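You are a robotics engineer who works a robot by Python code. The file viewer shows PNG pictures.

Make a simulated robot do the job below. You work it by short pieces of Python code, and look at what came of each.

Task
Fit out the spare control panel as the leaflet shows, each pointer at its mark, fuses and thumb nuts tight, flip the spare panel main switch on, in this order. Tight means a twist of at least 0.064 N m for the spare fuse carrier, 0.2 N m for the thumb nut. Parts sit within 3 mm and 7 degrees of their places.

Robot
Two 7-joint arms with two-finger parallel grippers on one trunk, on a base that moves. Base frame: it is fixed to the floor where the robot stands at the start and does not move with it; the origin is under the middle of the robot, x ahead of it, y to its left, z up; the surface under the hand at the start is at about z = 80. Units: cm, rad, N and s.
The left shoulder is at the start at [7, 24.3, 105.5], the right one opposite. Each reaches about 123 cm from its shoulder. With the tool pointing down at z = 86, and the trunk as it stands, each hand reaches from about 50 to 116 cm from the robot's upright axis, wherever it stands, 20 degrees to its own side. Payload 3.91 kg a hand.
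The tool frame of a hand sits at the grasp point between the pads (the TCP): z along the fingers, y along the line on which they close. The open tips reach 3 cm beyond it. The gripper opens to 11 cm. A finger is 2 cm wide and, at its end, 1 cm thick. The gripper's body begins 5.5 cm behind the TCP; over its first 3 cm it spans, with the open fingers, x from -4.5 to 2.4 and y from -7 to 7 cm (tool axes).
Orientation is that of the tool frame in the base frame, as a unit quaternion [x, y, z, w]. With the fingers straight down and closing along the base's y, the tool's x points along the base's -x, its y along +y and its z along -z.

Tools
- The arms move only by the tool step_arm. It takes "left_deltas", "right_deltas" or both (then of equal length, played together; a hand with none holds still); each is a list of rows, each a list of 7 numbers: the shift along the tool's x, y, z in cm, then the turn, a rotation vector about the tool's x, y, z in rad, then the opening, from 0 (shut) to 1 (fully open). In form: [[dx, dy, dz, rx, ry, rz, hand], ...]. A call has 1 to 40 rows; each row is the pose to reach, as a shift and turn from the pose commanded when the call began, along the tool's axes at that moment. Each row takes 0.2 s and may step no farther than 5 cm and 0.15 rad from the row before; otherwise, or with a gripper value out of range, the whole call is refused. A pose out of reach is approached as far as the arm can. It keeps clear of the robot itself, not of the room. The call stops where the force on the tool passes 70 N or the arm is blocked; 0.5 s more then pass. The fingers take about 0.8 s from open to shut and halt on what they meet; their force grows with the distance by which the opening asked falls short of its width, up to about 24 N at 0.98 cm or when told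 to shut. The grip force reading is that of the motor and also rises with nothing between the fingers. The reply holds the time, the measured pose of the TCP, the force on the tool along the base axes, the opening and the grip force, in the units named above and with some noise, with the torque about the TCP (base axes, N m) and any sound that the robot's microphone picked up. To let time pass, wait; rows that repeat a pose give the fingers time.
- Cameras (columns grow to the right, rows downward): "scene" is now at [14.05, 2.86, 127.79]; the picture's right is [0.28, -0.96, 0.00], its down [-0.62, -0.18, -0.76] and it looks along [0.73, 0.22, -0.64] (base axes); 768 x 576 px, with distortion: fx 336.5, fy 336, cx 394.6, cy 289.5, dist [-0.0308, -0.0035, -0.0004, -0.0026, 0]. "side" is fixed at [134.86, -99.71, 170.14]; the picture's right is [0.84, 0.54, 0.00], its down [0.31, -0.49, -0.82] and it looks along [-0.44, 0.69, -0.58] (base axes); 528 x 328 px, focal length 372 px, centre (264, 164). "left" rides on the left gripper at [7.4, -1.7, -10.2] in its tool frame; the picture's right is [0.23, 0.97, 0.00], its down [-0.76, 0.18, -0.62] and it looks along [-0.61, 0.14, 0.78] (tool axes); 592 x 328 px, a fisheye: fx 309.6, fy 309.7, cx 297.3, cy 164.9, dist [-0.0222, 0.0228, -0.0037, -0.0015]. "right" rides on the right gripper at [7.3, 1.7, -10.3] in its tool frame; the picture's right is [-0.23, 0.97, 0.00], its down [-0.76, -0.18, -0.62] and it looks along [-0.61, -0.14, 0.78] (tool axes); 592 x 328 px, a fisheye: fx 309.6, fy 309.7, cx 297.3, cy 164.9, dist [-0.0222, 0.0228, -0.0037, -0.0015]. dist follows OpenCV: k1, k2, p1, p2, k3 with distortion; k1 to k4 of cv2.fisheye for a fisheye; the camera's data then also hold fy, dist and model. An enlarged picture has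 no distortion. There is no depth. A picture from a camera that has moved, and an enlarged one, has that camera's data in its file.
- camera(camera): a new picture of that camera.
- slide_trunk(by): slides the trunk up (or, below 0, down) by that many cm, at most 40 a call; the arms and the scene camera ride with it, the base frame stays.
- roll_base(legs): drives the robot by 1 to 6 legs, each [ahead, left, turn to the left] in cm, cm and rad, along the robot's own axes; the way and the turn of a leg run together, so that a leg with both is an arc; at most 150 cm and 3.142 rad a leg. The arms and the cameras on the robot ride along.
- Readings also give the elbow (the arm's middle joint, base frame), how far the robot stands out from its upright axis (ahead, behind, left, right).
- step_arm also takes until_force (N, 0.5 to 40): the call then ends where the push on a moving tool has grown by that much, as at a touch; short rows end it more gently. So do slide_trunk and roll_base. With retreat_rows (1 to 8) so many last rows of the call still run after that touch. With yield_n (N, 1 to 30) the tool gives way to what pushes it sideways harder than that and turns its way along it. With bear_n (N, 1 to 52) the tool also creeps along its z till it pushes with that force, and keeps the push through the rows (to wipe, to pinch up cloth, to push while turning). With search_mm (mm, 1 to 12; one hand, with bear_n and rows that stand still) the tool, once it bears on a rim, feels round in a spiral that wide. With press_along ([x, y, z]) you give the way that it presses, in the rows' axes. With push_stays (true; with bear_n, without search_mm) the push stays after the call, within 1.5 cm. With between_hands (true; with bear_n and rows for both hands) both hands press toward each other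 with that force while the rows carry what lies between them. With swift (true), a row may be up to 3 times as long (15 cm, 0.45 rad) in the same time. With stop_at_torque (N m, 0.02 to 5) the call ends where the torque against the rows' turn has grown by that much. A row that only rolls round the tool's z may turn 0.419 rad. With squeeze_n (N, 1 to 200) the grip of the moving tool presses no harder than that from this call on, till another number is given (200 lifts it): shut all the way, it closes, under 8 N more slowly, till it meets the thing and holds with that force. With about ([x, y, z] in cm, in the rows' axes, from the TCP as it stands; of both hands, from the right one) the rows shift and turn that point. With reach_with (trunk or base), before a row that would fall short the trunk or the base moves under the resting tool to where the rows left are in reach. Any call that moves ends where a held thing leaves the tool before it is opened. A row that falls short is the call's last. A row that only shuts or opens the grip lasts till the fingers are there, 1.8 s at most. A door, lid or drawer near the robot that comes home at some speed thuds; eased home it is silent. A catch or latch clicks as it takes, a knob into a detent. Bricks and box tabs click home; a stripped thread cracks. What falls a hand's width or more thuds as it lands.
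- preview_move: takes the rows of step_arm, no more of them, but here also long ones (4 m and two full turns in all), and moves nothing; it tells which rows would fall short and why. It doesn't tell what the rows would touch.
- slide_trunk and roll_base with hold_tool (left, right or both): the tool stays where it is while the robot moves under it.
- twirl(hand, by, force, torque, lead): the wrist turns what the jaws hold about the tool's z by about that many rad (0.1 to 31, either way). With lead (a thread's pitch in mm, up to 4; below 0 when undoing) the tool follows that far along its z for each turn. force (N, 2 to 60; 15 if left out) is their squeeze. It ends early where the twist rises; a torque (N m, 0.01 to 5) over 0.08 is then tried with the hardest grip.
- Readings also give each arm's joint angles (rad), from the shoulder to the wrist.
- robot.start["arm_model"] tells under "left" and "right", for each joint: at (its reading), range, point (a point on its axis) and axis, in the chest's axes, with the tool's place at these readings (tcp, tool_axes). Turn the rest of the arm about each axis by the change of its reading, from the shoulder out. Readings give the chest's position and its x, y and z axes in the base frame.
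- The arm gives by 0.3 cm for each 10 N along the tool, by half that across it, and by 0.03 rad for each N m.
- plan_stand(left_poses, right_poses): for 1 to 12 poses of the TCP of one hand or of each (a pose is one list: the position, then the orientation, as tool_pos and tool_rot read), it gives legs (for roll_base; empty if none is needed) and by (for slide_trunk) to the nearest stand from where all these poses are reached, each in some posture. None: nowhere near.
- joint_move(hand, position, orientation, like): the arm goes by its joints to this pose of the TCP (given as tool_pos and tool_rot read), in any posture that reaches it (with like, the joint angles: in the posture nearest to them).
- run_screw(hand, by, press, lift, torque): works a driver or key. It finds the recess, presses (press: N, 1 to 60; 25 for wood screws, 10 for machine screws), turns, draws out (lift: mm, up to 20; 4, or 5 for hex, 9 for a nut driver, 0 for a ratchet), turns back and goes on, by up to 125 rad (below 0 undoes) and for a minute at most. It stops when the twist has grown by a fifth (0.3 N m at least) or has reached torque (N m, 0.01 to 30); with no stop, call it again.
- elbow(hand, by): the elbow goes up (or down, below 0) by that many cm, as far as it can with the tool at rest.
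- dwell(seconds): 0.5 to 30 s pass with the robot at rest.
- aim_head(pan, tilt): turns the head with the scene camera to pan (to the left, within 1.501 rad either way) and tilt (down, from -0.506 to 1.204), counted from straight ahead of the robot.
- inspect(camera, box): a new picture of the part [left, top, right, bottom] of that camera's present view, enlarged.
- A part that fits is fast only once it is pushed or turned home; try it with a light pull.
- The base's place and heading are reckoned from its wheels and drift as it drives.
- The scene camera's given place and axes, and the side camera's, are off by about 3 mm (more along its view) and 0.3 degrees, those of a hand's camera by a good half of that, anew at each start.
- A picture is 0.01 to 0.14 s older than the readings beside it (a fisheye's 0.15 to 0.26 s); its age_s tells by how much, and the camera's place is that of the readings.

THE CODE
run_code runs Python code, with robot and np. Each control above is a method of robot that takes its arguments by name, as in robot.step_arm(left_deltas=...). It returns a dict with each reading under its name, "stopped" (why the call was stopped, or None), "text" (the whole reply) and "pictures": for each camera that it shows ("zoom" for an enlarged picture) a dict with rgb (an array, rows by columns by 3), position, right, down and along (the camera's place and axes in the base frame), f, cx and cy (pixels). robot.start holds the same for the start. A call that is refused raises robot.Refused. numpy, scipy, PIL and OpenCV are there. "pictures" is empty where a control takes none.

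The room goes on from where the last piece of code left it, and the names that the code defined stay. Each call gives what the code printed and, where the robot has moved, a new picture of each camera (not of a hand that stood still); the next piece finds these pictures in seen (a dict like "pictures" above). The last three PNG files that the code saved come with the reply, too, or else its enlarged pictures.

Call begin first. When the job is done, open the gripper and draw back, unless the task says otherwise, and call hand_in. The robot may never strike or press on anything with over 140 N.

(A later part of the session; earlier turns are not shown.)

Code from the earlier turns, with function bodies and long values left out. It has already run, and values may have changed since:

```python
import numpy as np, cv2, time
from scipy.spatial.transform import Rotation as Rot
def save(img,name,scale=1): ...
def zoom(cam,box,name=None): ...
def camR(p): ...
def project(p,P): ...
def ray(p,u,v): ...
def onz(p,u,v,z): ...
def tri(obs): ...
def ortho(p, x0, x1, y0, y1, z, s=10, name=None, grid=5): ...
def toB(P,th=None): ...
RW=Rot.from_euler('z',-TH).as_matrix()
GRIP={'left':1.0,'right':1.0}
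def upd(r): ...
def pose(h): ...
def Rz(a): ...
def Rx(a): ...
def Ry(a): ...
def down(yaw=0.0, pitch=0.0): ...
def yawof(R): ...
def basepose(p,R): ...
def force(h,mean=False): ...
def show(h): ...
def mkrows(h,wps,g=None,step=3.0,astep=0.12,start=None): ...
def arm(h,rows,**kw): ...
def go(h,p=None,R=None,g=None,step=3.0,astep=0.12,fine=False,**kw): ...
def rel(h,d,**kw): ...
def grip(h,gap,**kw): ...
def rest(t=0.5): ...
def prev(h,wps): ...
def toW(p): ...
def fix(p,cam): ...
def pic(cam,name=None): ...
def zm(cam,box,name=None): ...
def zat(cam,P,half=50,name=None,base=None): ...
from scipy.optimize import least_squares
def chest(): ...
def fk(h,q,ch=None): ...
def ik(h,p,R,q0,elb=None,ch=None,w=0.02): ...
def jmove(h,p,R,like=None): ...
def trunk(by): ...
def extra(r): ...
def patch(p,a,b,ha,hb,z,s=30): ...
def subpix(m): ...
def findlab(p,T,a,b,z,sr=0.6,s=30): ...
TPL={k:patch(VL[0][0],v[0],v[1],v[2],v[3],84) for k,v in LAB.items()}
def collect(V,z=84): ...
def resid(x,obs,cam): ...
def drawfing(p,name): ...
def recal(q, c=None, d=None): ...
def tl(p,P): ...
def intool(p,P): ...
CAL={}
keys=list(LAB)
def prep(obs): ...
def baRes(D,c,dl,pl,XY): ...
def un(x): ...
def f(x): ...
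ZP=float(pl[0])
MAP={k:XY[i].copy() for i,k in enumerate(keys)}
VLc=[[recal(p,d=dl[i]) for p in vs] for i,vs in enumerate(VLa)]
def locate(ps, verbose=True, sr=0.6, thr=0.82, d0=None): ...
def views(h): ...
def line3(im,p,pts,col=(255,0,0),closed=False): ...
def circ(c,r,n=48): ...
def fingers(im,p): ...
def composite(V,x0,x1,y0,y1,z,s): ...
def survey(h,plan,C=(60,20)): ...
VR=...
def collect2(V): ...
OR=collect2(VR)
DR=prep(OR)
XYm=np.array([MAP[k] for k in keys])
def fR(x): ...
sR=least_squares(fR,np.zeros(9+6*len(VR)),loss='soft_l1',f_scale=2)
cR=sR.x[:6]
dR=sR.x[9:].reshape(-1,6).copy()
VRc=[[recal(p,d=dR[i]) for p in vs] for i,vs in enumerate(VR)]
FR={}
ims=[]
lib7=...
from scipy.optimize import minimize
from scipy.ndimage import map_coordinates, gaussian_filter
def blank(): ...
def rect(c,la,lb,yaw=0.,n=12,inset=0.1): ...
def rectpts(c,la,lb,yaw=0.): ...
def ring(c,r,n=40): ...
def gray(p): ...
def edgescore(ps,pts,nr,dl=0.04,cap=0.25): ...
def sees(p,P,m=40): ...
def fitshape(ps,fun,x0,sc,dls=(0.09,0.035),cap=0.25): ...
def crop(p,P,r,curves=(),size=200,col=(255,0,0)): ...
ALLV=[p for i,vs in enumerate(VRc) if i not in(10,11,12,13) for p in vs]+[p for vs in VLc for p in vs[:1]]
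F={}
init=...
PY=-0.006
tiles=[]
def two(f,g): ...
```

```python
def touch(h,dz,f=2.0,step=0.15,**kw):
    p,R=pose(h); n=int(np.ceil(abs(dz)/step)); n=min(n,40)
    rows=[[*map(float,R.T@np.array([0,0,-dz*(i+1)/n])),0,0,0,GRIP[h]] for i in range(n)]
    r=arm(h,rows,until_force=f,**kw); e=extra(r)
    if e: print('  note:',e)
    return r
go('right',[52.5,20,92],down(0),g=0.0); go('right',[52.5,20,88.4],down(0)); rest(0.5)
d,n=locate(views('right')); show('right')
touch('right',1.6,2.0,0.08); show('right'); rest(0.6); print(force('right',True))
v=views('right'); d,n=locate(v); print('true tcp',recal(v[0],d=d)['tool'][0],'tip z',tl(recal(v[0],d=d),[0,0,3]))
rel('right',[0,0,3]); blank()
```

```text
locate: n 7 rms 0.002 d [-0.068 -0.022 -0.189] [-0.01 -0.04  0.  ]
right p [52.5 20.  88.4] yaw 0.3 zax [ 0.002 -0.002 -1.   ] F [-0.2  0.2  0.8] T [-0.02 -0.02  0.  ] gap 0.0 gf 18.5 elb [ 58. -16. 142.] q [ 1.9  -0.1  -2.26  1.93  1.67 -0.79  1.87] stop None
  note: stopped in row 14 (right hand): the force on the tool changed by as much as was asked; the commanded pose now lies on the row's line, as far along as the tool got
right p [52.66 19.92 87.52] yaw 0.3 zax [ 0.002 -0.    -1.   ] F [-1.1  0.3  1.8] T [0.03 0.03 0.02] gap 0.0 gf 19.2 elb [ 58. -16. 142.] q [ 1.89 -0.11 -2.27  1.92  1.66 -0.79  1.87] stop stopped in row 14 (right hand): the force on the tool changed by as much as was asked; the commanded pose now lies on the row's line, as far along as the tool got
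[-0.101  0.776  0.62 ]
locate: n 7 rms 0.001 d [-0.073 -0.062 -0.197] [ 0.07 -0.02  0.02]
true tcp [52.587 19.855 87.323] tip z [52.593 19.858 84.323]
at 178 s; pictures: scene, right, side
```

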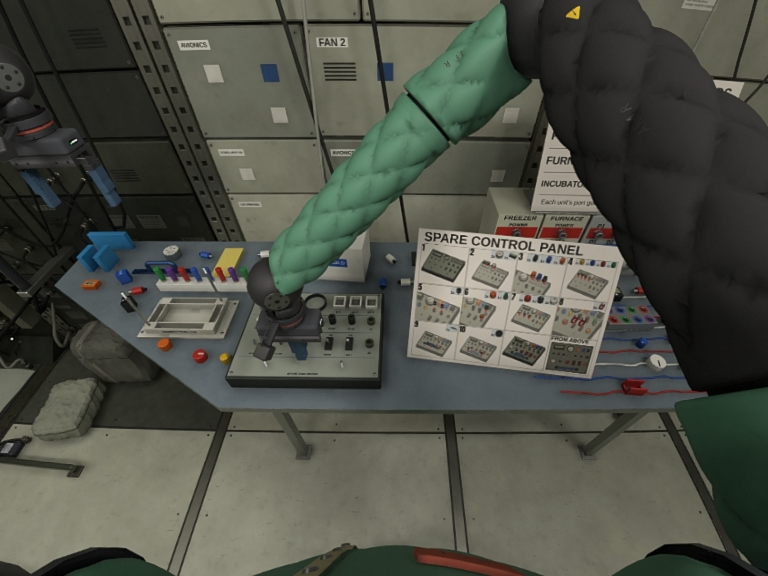

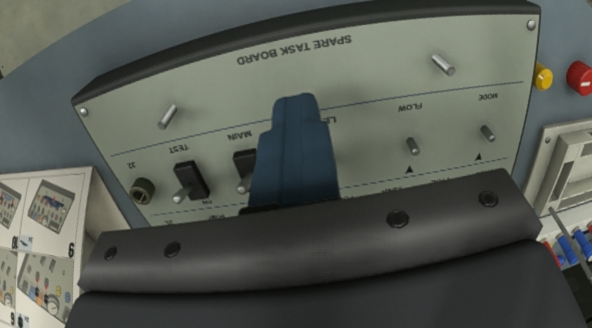

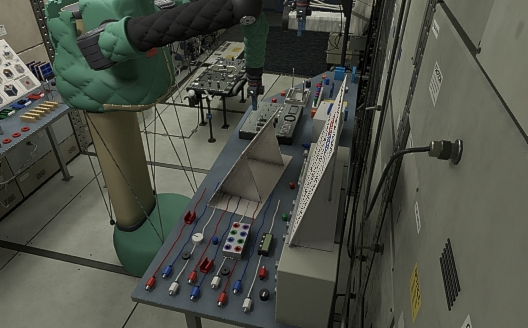

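```python
go('right',[56,18,116],down(0),g=1.0); go('right',[58,-25,122],down(0)); go('right',[62,-60,108],down(0,0.35)); rest(.6); show('right')
S_R=[views('right')]
ortho(S_R[0][0],42,88,-84,-42,81,20,'a.png',2)
```

```text
right p [ 62.18 -60.01 108.08] yaw -0.1 zax [-0.345  0.004 -0.939] F [-0.5 -0.2  0.8] T [0.03 0.02 0.  ] gap 10.98 gf 0.1 elb [ 21. -77. 132.] q [ 2.06  1.36 -2.17  1.8   1.78 -1.75  0.41] stop None
at 188 s; pictures: scene, right, side, a.png
```

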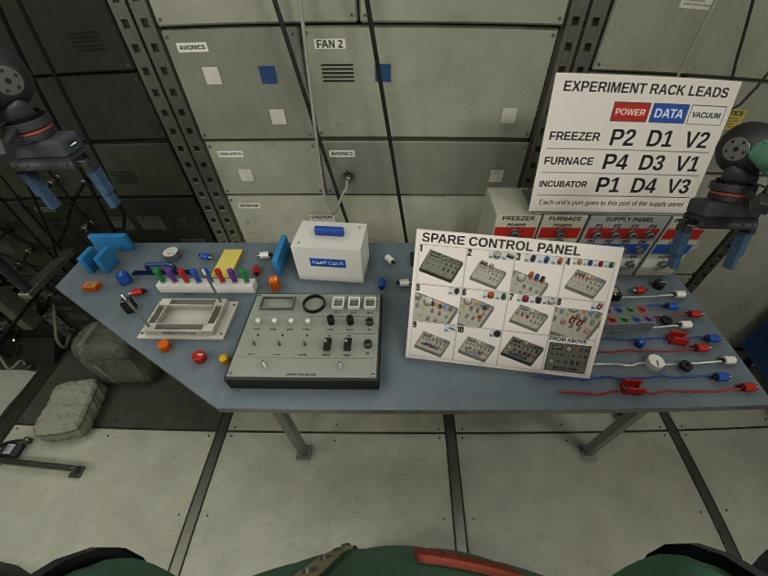

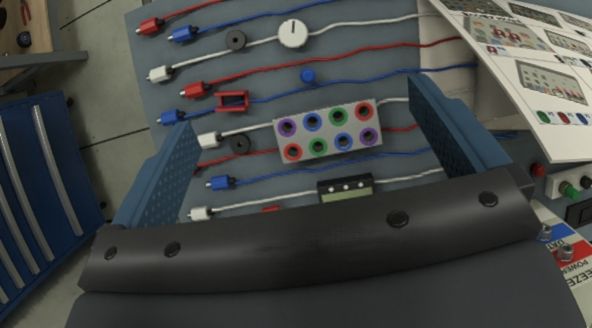

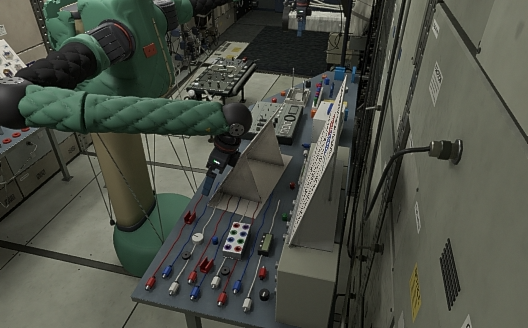

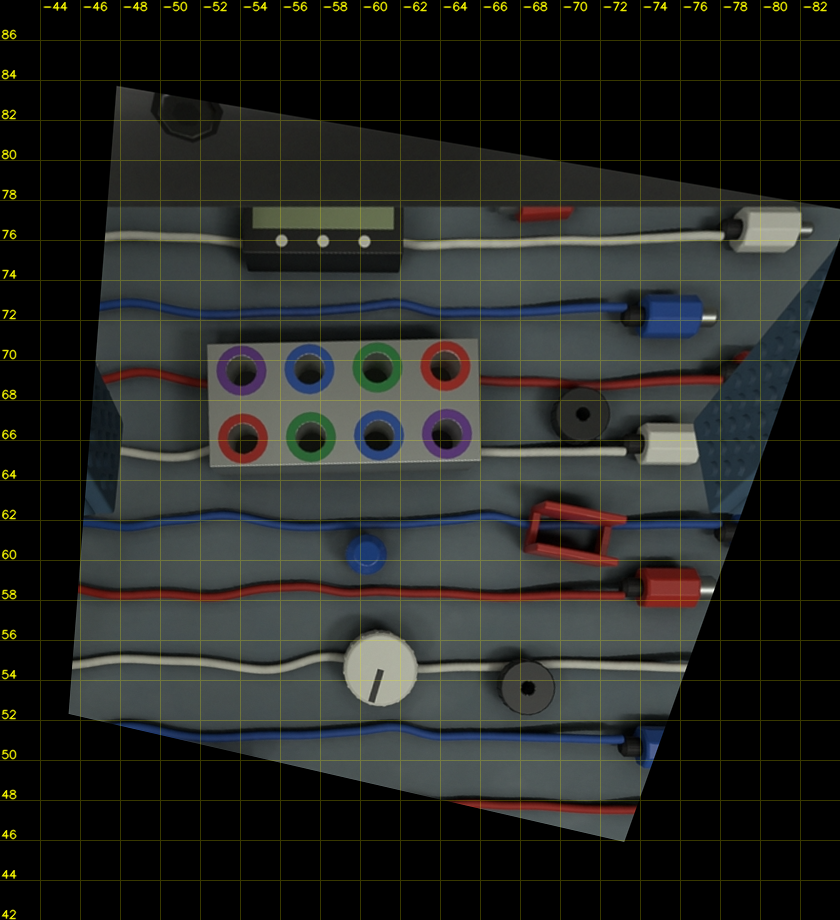

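```python
go('right',[71,-62,102],down(0,0.2)); rest(.6); S_R.append(views('right')); show('right')
go('right',[76,-62,104],down(np.radians(80),0.0)); rest(.6); S_R.append(views('right')); show('right')
save(S_R[-1][0]['rgb'],'a.png'); 
zat('right',[77.3,-58,81],40,'b.png') if False else None
ortho(S_R[1][0],66,92,-82,-42,81,20,'c.png',2)
```

```text
right p [ 71.09 -62.   101.96] yaw -0.0 zax [-0.2   -0.003 -0.98 ] F [0.3 0.3 0.2] T [-0.01  0.04 -0.01] gap 10.98 gf 0.0 elb [ 27. -74. 133.] q [ 1.89  1.25 -2.11  1.62  1.72 -1.52  0.33] stop None
right p [ 75.9  -61.76 104.01] yaw 79.9 zax [ 0.002 -0.003 -1.   ] F [ 0.1 -0.7 -0.5] T [ 0.06 -0.04  0.03] gap 10.98 gf 0.1 elb [ 27. -74. 132.] q [ 1.88  1.24 -2.05  1.61  1.66 -1.38 -1.06] stop None
at 193 s; pictures: scene, right, side, a.png, c.png
```

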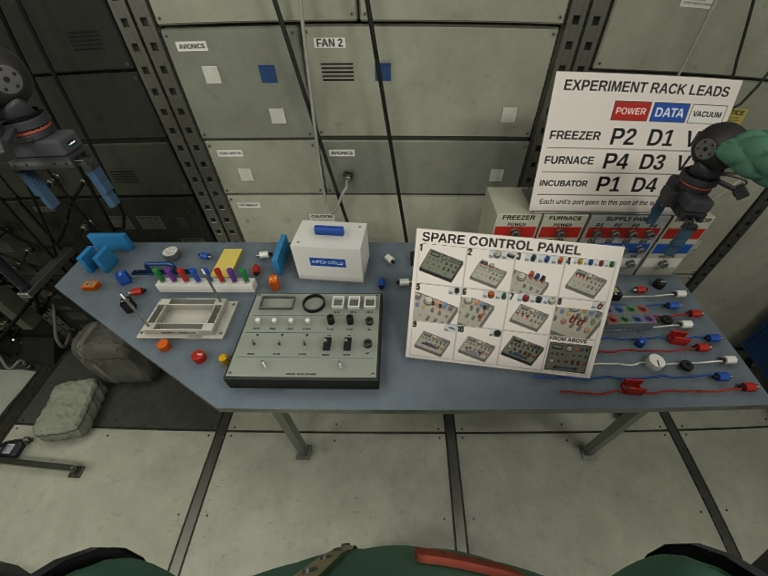

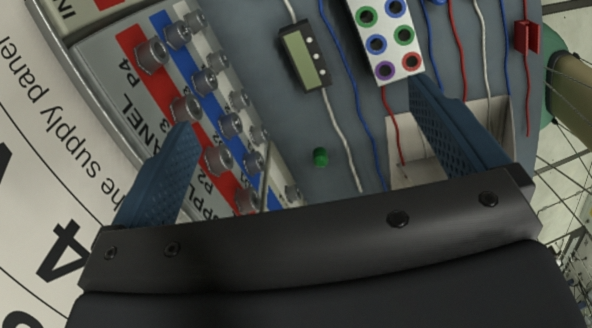

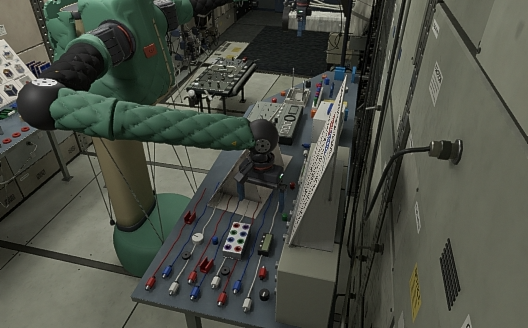

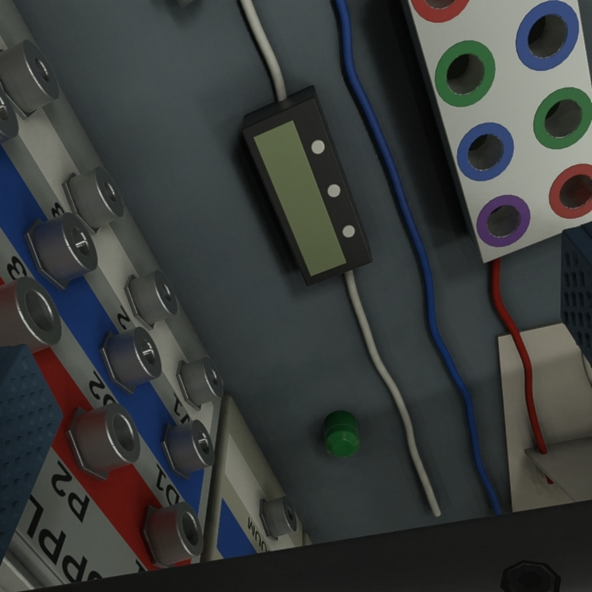

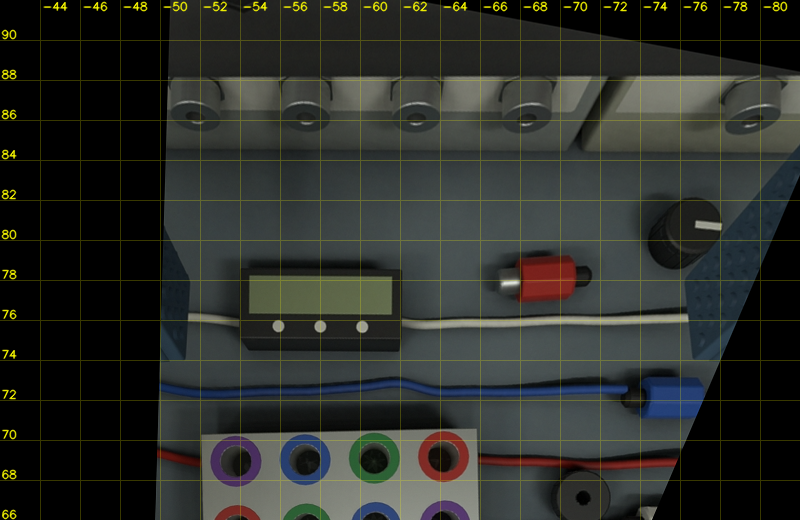

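```python
go('right',[77,-58,108],down(np.radians(90),-0.4)); rest(.6); show('right'); S_R.append(views('right'))
C1=zm('right',[150,0,450,200],'a.png')
go('right',[77,-45,120],down(np.radians(90),0.05)); rest(.6); show('right'); S_R.append(views('right'))
C2=zm('right',[150,0,450,200],'b.png')
```

```text
right p [ 76.9  -58.1  107.94] yaw 90.4 zax [-0.003  0.391 -0.92 ] F [-0.3 -0.1  0.8] T [-0.02  0.03 -0.01] gap 10.98 gf 0.1 elb [ 27. -74. 131.] q [ 1.84  1.25 -1.95  1.52  2.06 -1.36 -1.39] stop None
right p [ 77.07 -45.08 120.14] yaw 89.8 zax [-0.001 -0.05  -0.999] F [ 0.5  0.3 -0.6] T [ 0.01  0.01 -0.02] gap 10.98 gf 0.1 elb [ 33. -70. 139.] q [ 2.07  1.07 -2.    1.74  1.76 -1.57 -0.95] stop None
at 197 s; pictures: scene, right, side, a.png, b.png
```

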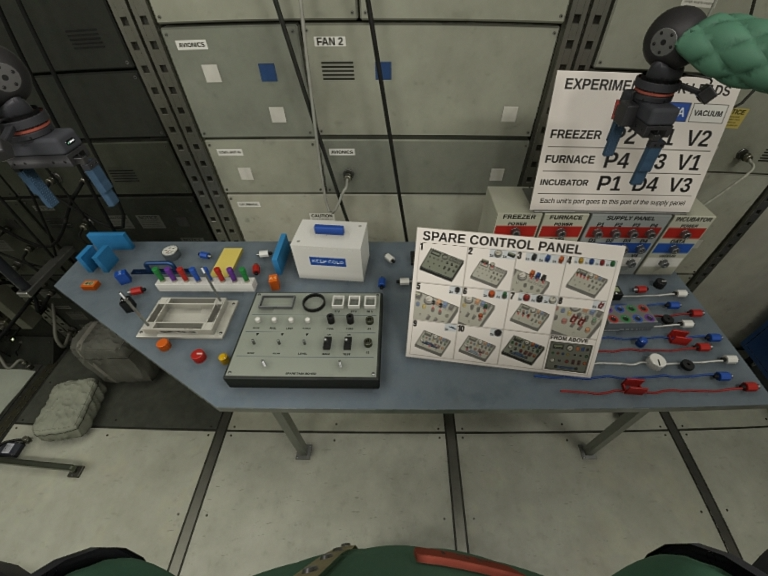

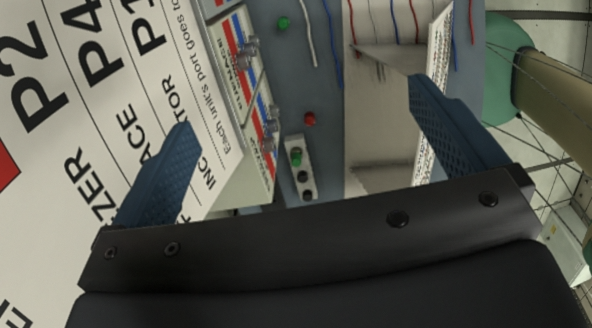

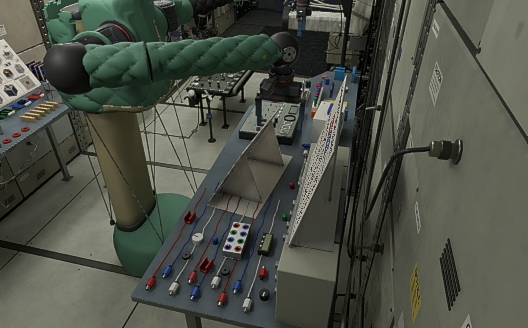

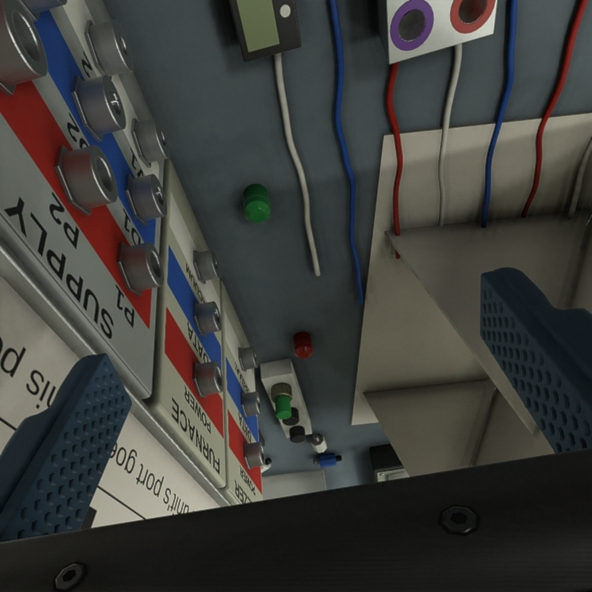

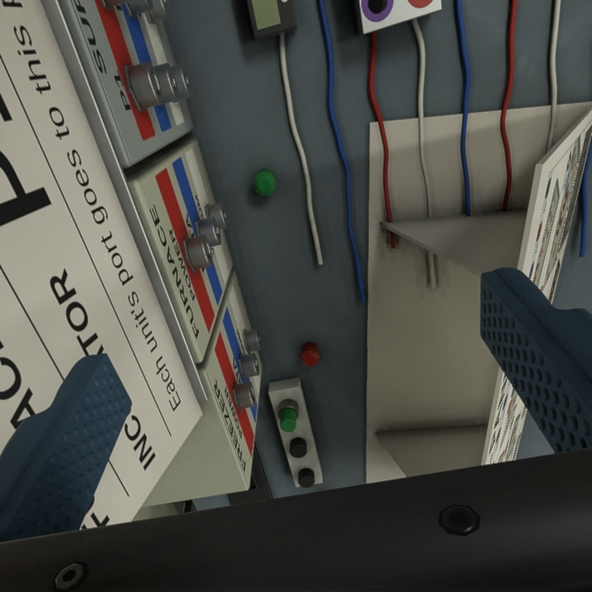

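```python
for n,a,b in [('greencap',(257,209),(264,183)),('redcap',(303,350),(310,356)),('plugtop',(283,413),(288,424)),('fuseA',(293,420),(298,450)),('fuseB',(298,436),(306,479)),('plate',(384,136),(370,123)),('fin1',(386,232),(380,222)),('fin2',(364,392),(376,431)),('supTop',(150,398),(126,168)),('furnP',(215,380),(209,253)),('furnD',(215,318),(217,231)),('furnV',(213,267),(223,215)),('frzP',(259,456),(253,395)),('frzV',(254,358),(257,340)),('supBot',(167,160),(195,136)),('rackC',(290,359),(300,378)),('frzTop',(226,487),(201,364))]:
    X,e=tri([(C1,*a),(C2,*b)]); print(n,X.round(2),e)
print('leafTR',onz(C2,535,167,106.6), 'old',RW@[78.294,-22.439,106.467],RW@[69.314,19.232,106.753],RW@[55.248,16.329,80.184],RW@[63.15,-25.435,80.378])
print(RW@[115.506,-41.188,130.896],RW@[93.315,-3.746,101.831])
ps=[p for vs in S_R for p in vs]
for k,x0 in {'DISP':(76.9,-58.0,82,3.2,7.7,0.)}.items():
    pp=[p for p in ps if sees(p,x0[:3],60)]
    for dz in(-.3,0,.3):
        x,s=fitshape(pp,lambda x:rect(x[:3],x[3],x[4],x[5]),np.array(x0)+[0,0,dz,0,0,0],[.1,.1,.1,.06,.06,.01],cap=.2); print(len(pp),x,s)
save(np.hstack([crop(p,x[:3],5.5,[rectpts(x[:3],x[3],x[4],x[5])],380) for p in pp[:3]]),'a.png')
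```

```text
greencap [ 79.95 -44.07  81.69] [0.004, 0.004]
redcap [ 79.43 -26.2   81.87] [0.075, 0.075]
plugtop [ 83.19 -20.4   85.68] [0.054, 0.054]
fuseA [ 83.04 -15.01  83.7 ] [0.116, 0.116]
fuseB [83.21 -9.89 83.32] [0.022, 0.022]
plate [ 69.91 -46.4   80.25] [0.033, 0.033]
fin1 [ 70.04 -38.09  80.43] [0.015, 0.015]
fin2 [ 73.52 -13.35  80.46] [0.034, 0.034]
supTop [ 85.24 -49.37 100.98] [0.038, 0.038]
furnP [ 83.73 -42.82  95.81] [0.224, 0.224]
furnD [ 83.68 -42.98  90.65] [0.133, 0.133]
furnV [ 83.75 -43.05  85.67] [0.11, 0.11]
frzP [ 83.79 -30.96  95.89] [0.214, 0.214]
frzV [ 83.89 -30.92  85.35] [0.016, 0.016]
supBot [ 85.05 -48.91  80.89] [0.101, 0.101]
rackC [ 81.34 -22.69  80.06] [0.118, 0.118]
frzTop [ 85.18 -37.12 100.98] [0.016, 0.016]
leafTR [ 65.997 -45.863 106.6  ] old [ 66.611 -46.866 106.467] [ 71.788  -4.554 106.753] [57.548 -2.685 80.184] [ 51.322 -44.732  80.378]
[ 95.621 -76.778 130.896] [ 86.93  -34.13  101.831]
2 [ 76.68  -58.156  82.605   3.206   7.695  -0.004] 0.5466973185539246
2 [ 76.823 -58.155  82.598   2.92    7.696  -0.008] 0.5436616539955139
2 [ 76.823 -58.155  82.599   2.922   7.696  -0.008] 0.5436517596244812
at 197 s; pictures: a.png
```

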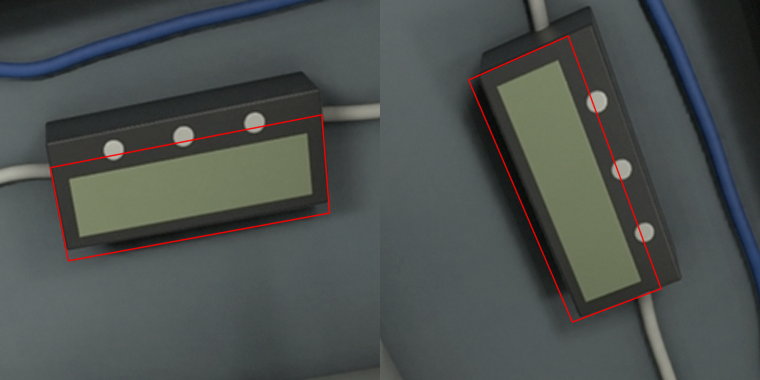

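```python
lib8 = r'''
def vcam(p,P,r,size=380,up=None,gamma=0.75):
    # a virtual camera at the same place, aimed at P, picture upright; r = half width in cm at P
    P=np.array(P,float); al=P-p['position']; dist=np.linalg.norm(al); al/=dist
    upv=np.array([0,0,1.]) if up is None else np.array(up,float)
    if up is None and al[2]<-0.97: upv=np.array([1.,0,0])
    ri=np.cross(al,upv); ri/=np.linalg.norm(ri); dn=np.cross(al,ri); f=size/2/r*dist
    q={'position':p['position'],'right':ri,'down':dn,'along':al,'f':f,'cx':size/2,'cy':size/2}
    for k in('tool','gap'):
        if k in p: q[k]=p[k]
    U,V=np.meshgrid(np.arange(size),np.arange(size)); X=p['position']+20*(al+((U-size/2)/f)[...,None]*ri+((V-size/2)/f)[...,None]*dn)
    uv=project(p,X).astype(np.float32); im=cv2.remap(np.ascontiguousarray(p['rgb']),uv[...,0],uv[...,1],cv2.INTER_CUBIC)
    q['rgb']=(255*(im/255.)**gamma).astype(np.uint8); return q
def sheet(qs,name,curves=(),col=(255,0,0),ncol=3):
    ims=[]
    for q in qs:
        im=q['rgb'].copy()
        for c in curves: line3(im,q,c(q) if callable(c) else c,col)
        ims.append(im)
    while len(ims)%ncol and len(ims)>ncol: ims.append(0*ims[0])
    save(np.vstack([np.hstack(ims[i:i+ncol]) for i in range(0,len(ims),ncol)]),name)
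def corner(q,u,v,w=5):
    g=cv2.cvtColor(q['rgb'],cv2.COLOR_RGB2GRAY); c=cv2.cornerSubPix(g,np.array([[[u,v]]],np.float32),(w,w),(-1,-1),(3,40,.01)); return c[0,0]
'''
open('lib8.py','w').write(lib8); exec(lib8)
Q=[vcam(p,[76.7,-58.1,81.6],5.2) for p in (S_R[0][0],S_R[1][0],S_R[2][0])]
sheet(Q,'a.png')
```

```text
at 197 s; pictures: a.png
```

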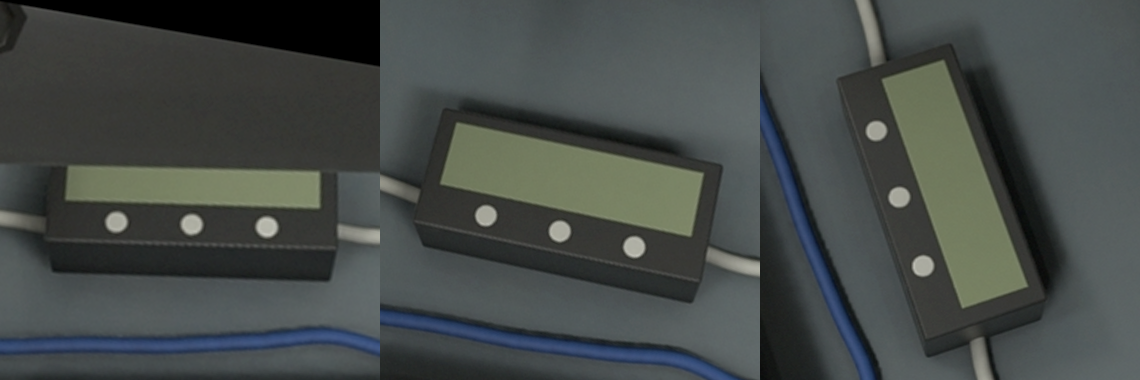

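```python
for n,o in [('lcdNL',[(66,201),(441-380,184),(882-760,79)]),('lcdNR',[(320,208),(692-380,236),(962-760,308)]),('lcdFL',[None,(456-380,123),(945-760,60)]),('lcdFR',[None,(704-380,173),(1028-760,287)]),('topNL',[(46,239),(414-380,223),(837-760,78)]),('topNR',[(337,247),(699-380,281),(923-760,339)]),('topFL',[None,(444-380,108),(951-760,44)]),('topFR',[None,(722-380,165),(1046-760,300)]),('botNR',[(330,281),(692-380,302),(925-760,357)]),('botNL',[(54,272),(424-380,246),None])]:
    X,e=tri([(q,*uv) for q,uv in zip(Q,o) if uv]); print(n,X.round(2),e)
go('right',[66,-45,122],down(0))
go('left',[74,64,108],down(0,0.15)); rest(.6); S_L=[views('left')]; show('left')
go('left',[82,72,104],down(0,0.15)); rest(.6); S_L.append(views('left')); show('left')
ortho(S_L[0][0],60,100,48,90,81,20,'a.png',2)
ortho(S_L[1][0],70,104,50,92,81,20,'b.png',2)
```

```text
lcdNL [ 75.86 -54.79  82.56] [0.036, 0.026, 0.04]
lcdNR [ 75.8  -61.56  82.61] [0.012, 0.016, 0.018]
lcdFL [ 77.74 -54.69  82.28] [0.021, 0.021]
lcdFR [ 77.63 -61.56  82.48] [0.006, 0.006]
topNL [ 74.7  -54.35  82.58] [0.034, 0.066, 0.039]
topNR [ 74.61 -61.98  82.74] [0.033, 0.044, 0.029]
topFL [ 78.07 -54.29  82.32] [0.0, 0.0]
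topFR [ 77.97 -62.01  82.38] [0.01, 0.01]
botNR [ 74.61 -62.    80.36] [0.011, 0.016, 0.006]
botNL [ 74.55 -54.43  80.71] [0.011, 0.011]
left p [ 74.11  64.18 108.12] yaw 0.0 zax [-0.152 -0.003 -0.988] F [-0.4  0.4 -0.2] T [ 0.01  0.01 -0.01] gap 11.01 gf 0.0 elb [ 27.  75. 127.] q [ 1.54  1.26 -1.53  1.55  1.6  -1.71  0.29] stop None
left p [ 81.74  71.87 103.7 ] yaw 0.0 zax [-0.147  0.003 -0.989] F [0.1 0.2 0.3] T [0.03 0.02 0.01] gap 11.01 gf 0.0 elb [ 33.  71. 126.] q [ 1.5   1.12 -1.55  1.19  1.57 -1.65  0.07] stop None
at 205 s; pictures: scene, right, left, side, a.png, b.png
```

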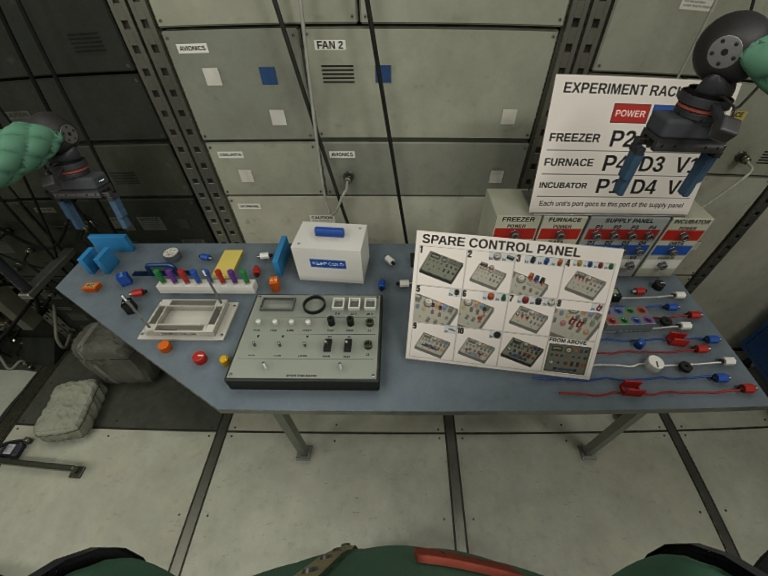

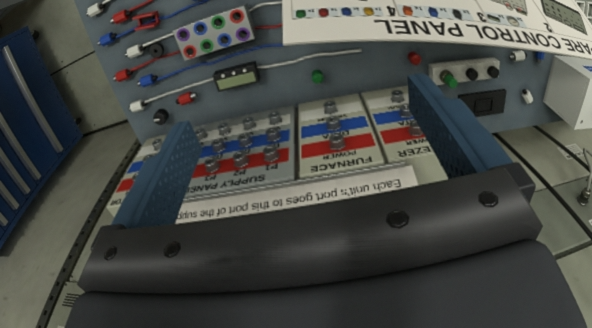

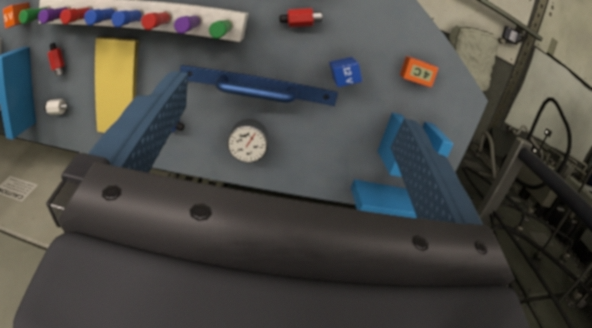

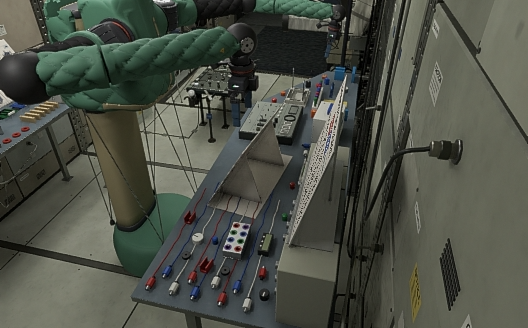

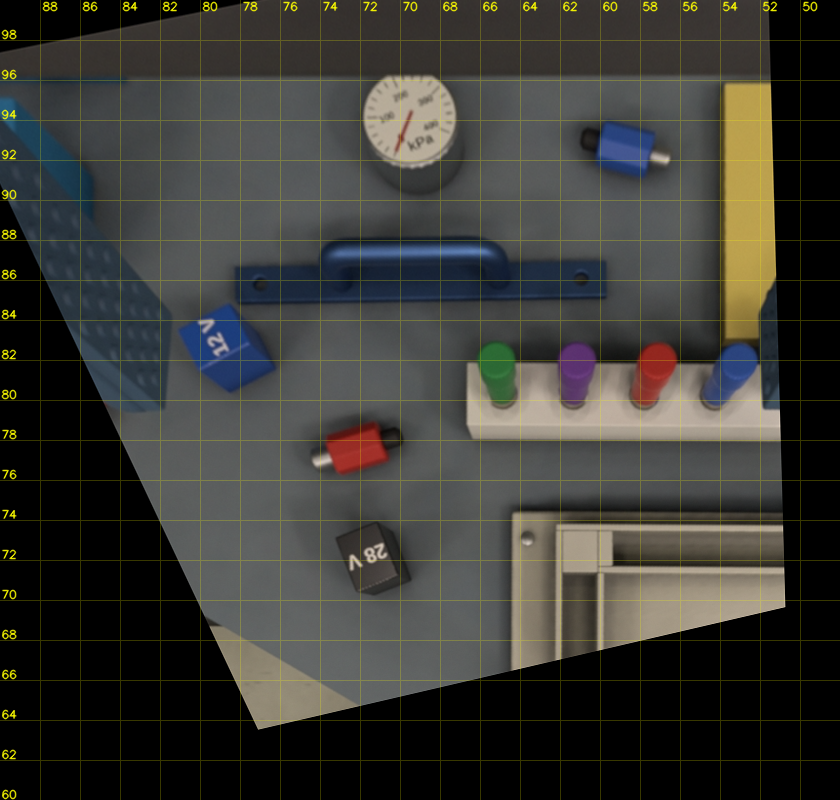

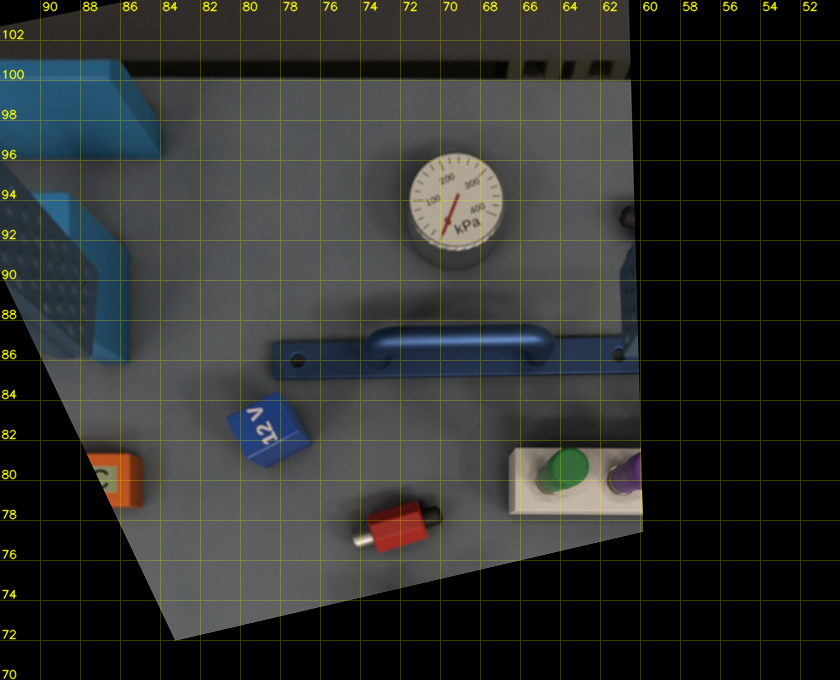

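```python
go('left',[89,68,95],down(np.radians(20)),g=8/11); rest(.6); G1=zat('left',[93,69.2,82],55); show('left')
go('left',[92.6,69,89],down(np.radians(20))); rest(.6); G2=zat('left',[93,69.2,82],70); show('left')
ps=[S_L[1][0],G1,G2]
for z in (82.2,82.6,83.0):
    x,s=fitshape(ps,lambda x:ring(x[:3],x[3]),[93.0,69.2,z,2.3],[.15,.15,.15,.05],dls=(.15,.06)); print(x,s)
sheet([vcam(p,x[:3],3.5) for p in ps],'a.png',[circ(x[:3],x[3]),circ([x[0],x[1],80.1],x[3])])
```

```text
left p [89.14 67.87 95.04] yaw 19.8 zax [ 0.002  0.    -1.   ] F [ 0.2 -0.1  0.6] T [-0.01  0.04  0.03] gap 7.99 gf 0.0 elb [ 39.  68. 122.] q [ 1.4   1.   -1.55  1.08  1.55 -1.41  0.42] stop None
left p [92.65 69.28 89.1 ] yaw 20.4 zax [-0.002 -0.002 -1.   ] F [-0.4 -0.6 -0.8] T [ 0.01 -0.03  0.03] gap 7.99 gf 0.0 elb [ 43.  63. 119.] q [ 1.33  0.88 -1.53  0.84  1.55 -1.36  0.31] stop None
[93.21  69.282 82.453  2.292] 0.7879619598388672
[93.199 69.288 82.459  2.284] 0.78618985414505
[93.21  69.282 82.453  2.292] 0.7879614233970642
at 209 s; pictures: scene, left, side, a.png
```

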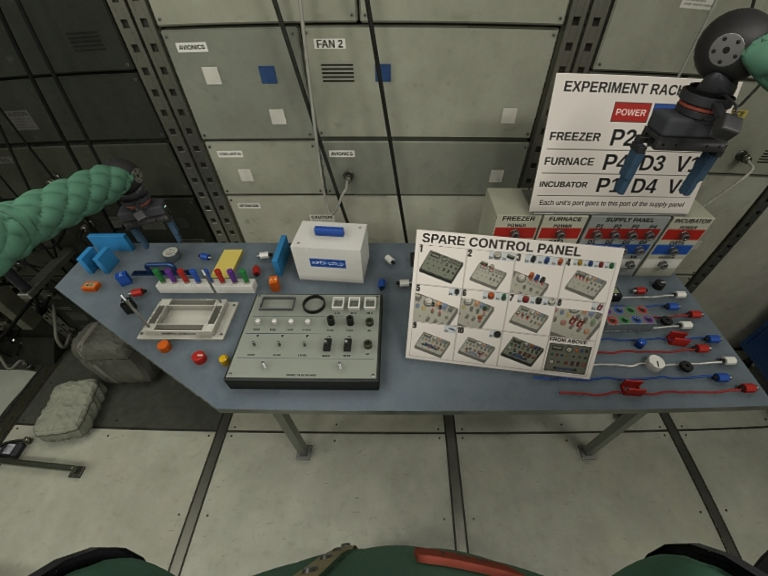

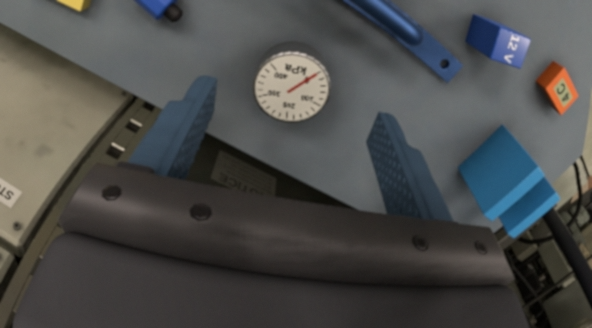

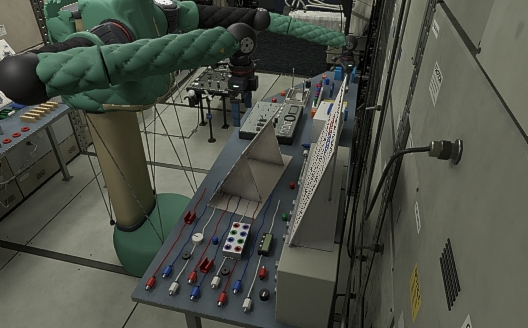

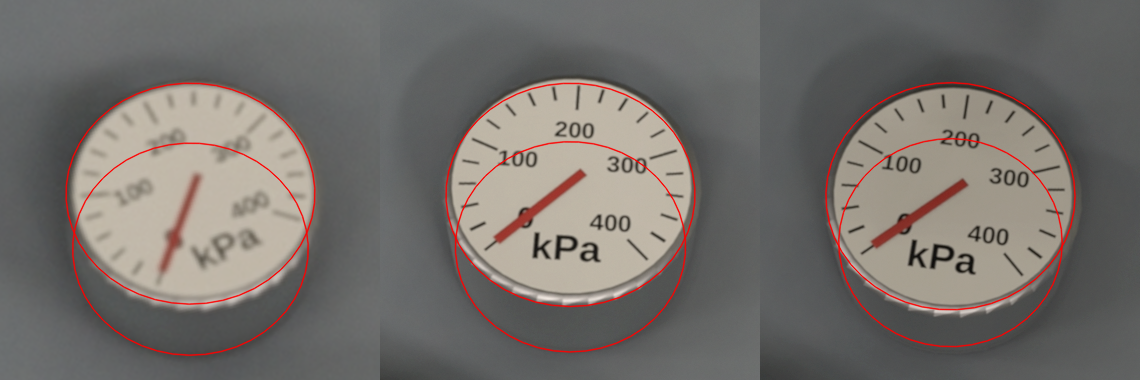

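```python
q=vcam(G2,x[:3],3.5)
A0,A4,A2=[onz(q,u-760,v,82.45) for u,v in[(862,253),(1022,275),(968,95)]]
rd=A4-A0; yg=np.arctan2(rd[0],-rd[1]); print('gauge yaw',np.degrees(yg),np.degrees(np.arctan2(*(A2-(A0+A4)/2)[1::-1])))
xg,s=fitshape([G2],lambda x:ring([x[0],x[1],82.45],x[2]),[93.2,69.28,2.2],[.1,.1,.04],dls=(.06,.03)); print(xg,s)
go('left',[xg[0],xg[1],86.5],down(yg),g=6.5/11); go('left',[xg[0],xg[1],84.3],down(yg),step=1.0,fine=True,until_force=4); rest(.6); show('left')
G3=zat('left',[93.2,69.2,82],80)
x3,s=fitshape([G3],lambda x:ring(x[:3],x[3]),[xg[0],xg[1],82.45,2.2],[.1,.1,.001,.04],dls=(.06,.03)); print(x3,s,intool(G3,x3[:3]))
x4,s=fitshape([G3],lambda x:ring(x[:3],xg[2]),[xg[0],xg[1],82.45],[.1,.1,.1],dls=(.06,.03)); print(x4,s,intool(G3,x4[:3]))
im=G3['rgb'].copy(); fingers(im,G3); line3(im,G3,circ(x4[:3],xg[2])); save(im,'a.png')
```

```text
gauge yaw 23.28152259151813 23.43549158557197
[93.235 69.239  2.188] 0.9678783416748047
left p [93.3  69.29 84.36] yaw 23.6 zax [-0.008 -0.002 -1.   ] F [0.2 0.8 0. ] T [-0.01  0.01 -0.02] gap 6.51 gf 0.1 elb [ 45.  61. 117.] q [ 1.28  0.82 -1.54  0.74  1.57 -1.31  0.32] stop None
[93.268 69.282 82.45   2.211] 0.9058578610420227 [0.02  0.002 1.91 ]
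[93.294 69.277 82.492] 0.9857341647148132 [-0.002 -0.013  1.868]
at 214 s; pictures: scene, left, side, a.png
```

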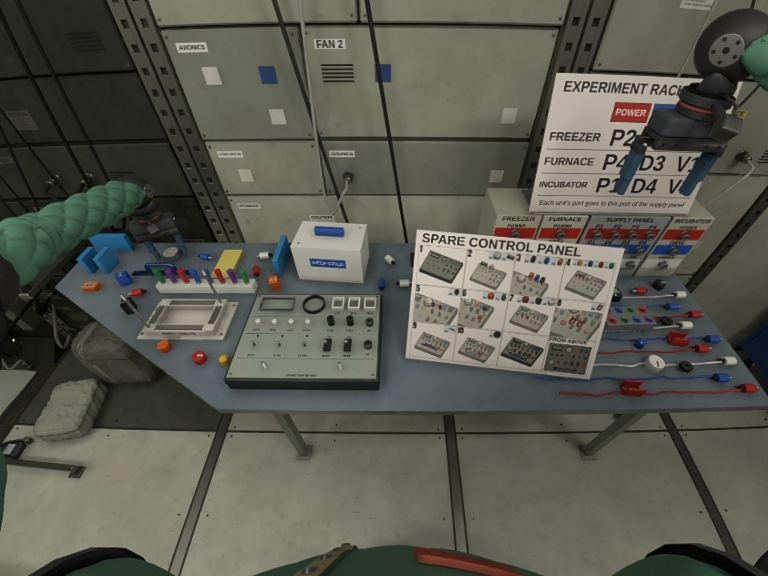

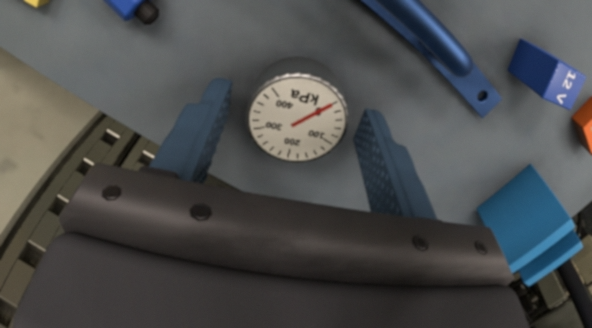

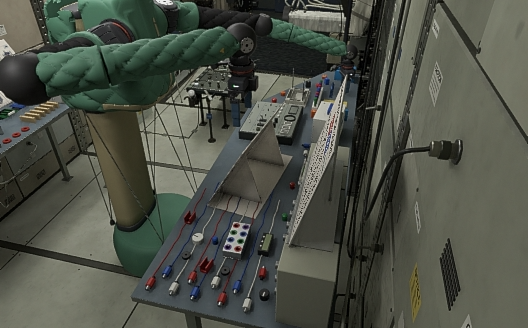

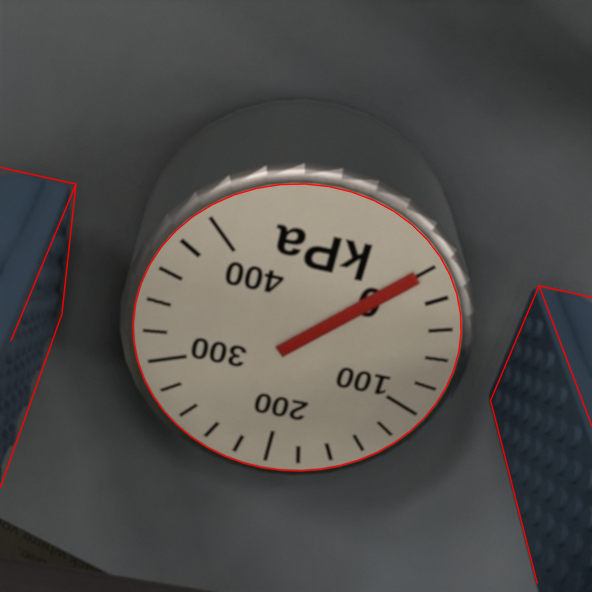

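```python
grip('left',0,squeeze_n=20); show('left')
rel('left',[0,0,3],step=1.0); rest(.6); show('left')
G4=zat('left',tl(pic('left'),[0,0,2]),80)
def ringT(p,c,r,tilt=(0,0)):
    pts,nr=ring([0,0,0],r); M=Rot.from_rotvec([tilt[0],tilt[1],0]).as_matrix(); t,R=p['tool']
    return tl(p,pts@M.T+np.array(c)), nr@M.T@R.T
xh,s=fitshape([G4],lambda x:ringT(G4,x[:3],2.188,x[3:5]),[0,0,1.87,0,0],[.1,.1,.1,.02,.02],dls=(.06,.03)); print(xh,s)
im=G4['rgb'].copy(); fingers(im,G4); line3(im,G4,ringT(G4,xh[:3],2.188,xh[3:5])[0],closed=True); save(im,'a.png',0.7)
```

```text
left p [93.37 69.19 84.39] yaw 23.6 zax [-0.004 -0.002 -1.   ] F [-0.2  0.2  1. ] T [-0.03 -0.01 -0.01] gap 4.68 gf 18.9 elb [ 45.  62. 117.] q [ 1.28  0.83 -1.54  0.75  1.57 -1.31  0.33] stop None
left p [93.19 69.21 87.24] yaw 23.6 zax [-0.006 -0.002 -1.   ] F [-0.6  0.2 -0.1] T [0. 0. 0.] gap 4.68 gf 18.9 elb [ 44.  62. 118.] q [ 1.31  0.85 -1.52  0.79  1.56 -1.34  0.35] stop None
[ 0.086  0.009  1.736 -0.    -0.015] 0.979473888874054
at 217 s; pictures: scene, left, side, a.png
```

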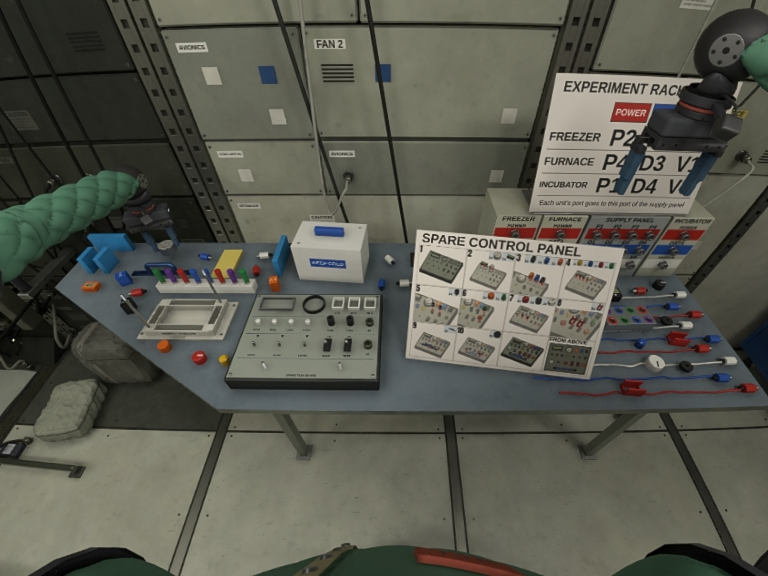

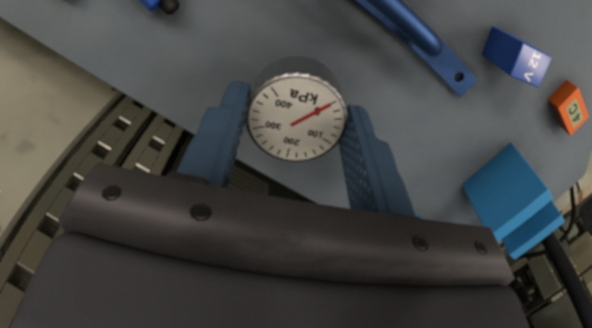

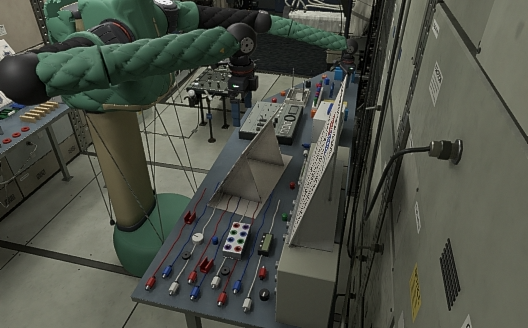

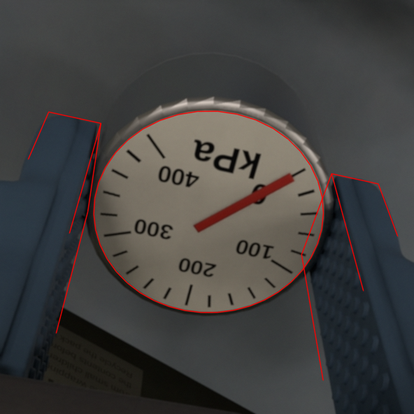

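```python
def addlab(k,a,b,ha,hb):
    ps=[p for p in ALLV if all(sees(p,[a+i*ha,b+j*hb,ZP],8) for i in(-1,1) for j in(-1,1))]
    Ts=[patch(p,a,b,ha,hb,ZP) for p in ps]; Ts=[(t-t.mean())/t.std() for t in Ts]
    TPL[k]=np.median(Ts,0).astype(np.float32); MAP[k]=np.array([a,b]); print(k,len(Ts))
addlab('28V',67.05,6.45,.5,1.0); addlab('J1',61.6,6.3,.5,.7); addlab('TASK',50.18,20.1,.5,1.0)
save(np.hstack([cv2.resize(np.clip(128+40*TPL[k],0,255),(150,80)) for k in('28V','J1','J2','12V','FUSE2','TASK')]).astype(np.uint8),'b.png')
go('left',[90,68,102],down(yg)); go('left',[72,40,104],down(0)); go('left',[69.75,20.45,95],down(PY)); go('left',[69.75,20.45,90.6],down(PY),step=1.5); rest(.6); show('left')
def vw(h): return [zm(h,[170,0,430,180]),zm(h,[20,0,240,200]),zm(h,[360,0,580,200])]
v=vw('left'); d,n=locate(v); p=recal(v[0],d=d)
print('part bottom',tl(p,[0.04,0.01,1.8+2.35]))
im=p['rgb'].copy(); line3(im,p,circ(F['GAUGE'][:3],2.4),(0,255,0)); line3(im,p,circ(tl(p,[0.04,0.01,1.8+2.35]),2.35)); save(im,'a.png')
```

```text
28V 4
J1 8
TASK 23
left p [69.73 20.49 90.65] yaw -0.5 zax [ 0.003  0.004 -1.   ] F [ 0.1 -0.4 -1.3] T [ 0.02 -0.02  0.  ] gap 4.68 gf 18.9 elb [ 44.  63. 118.] q [ 1.34  0.86 -1.63  1.96  1.33 -1.41  1.11] stop None
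locate: n 7 rms 0.002 d [-0.044  0.023 -0.062] [ 0.   -0.01  0.05]
part bottom [69.659 20.541 86.438]
at 226 s; pictures: scene, left, side, b.png, a.png
```

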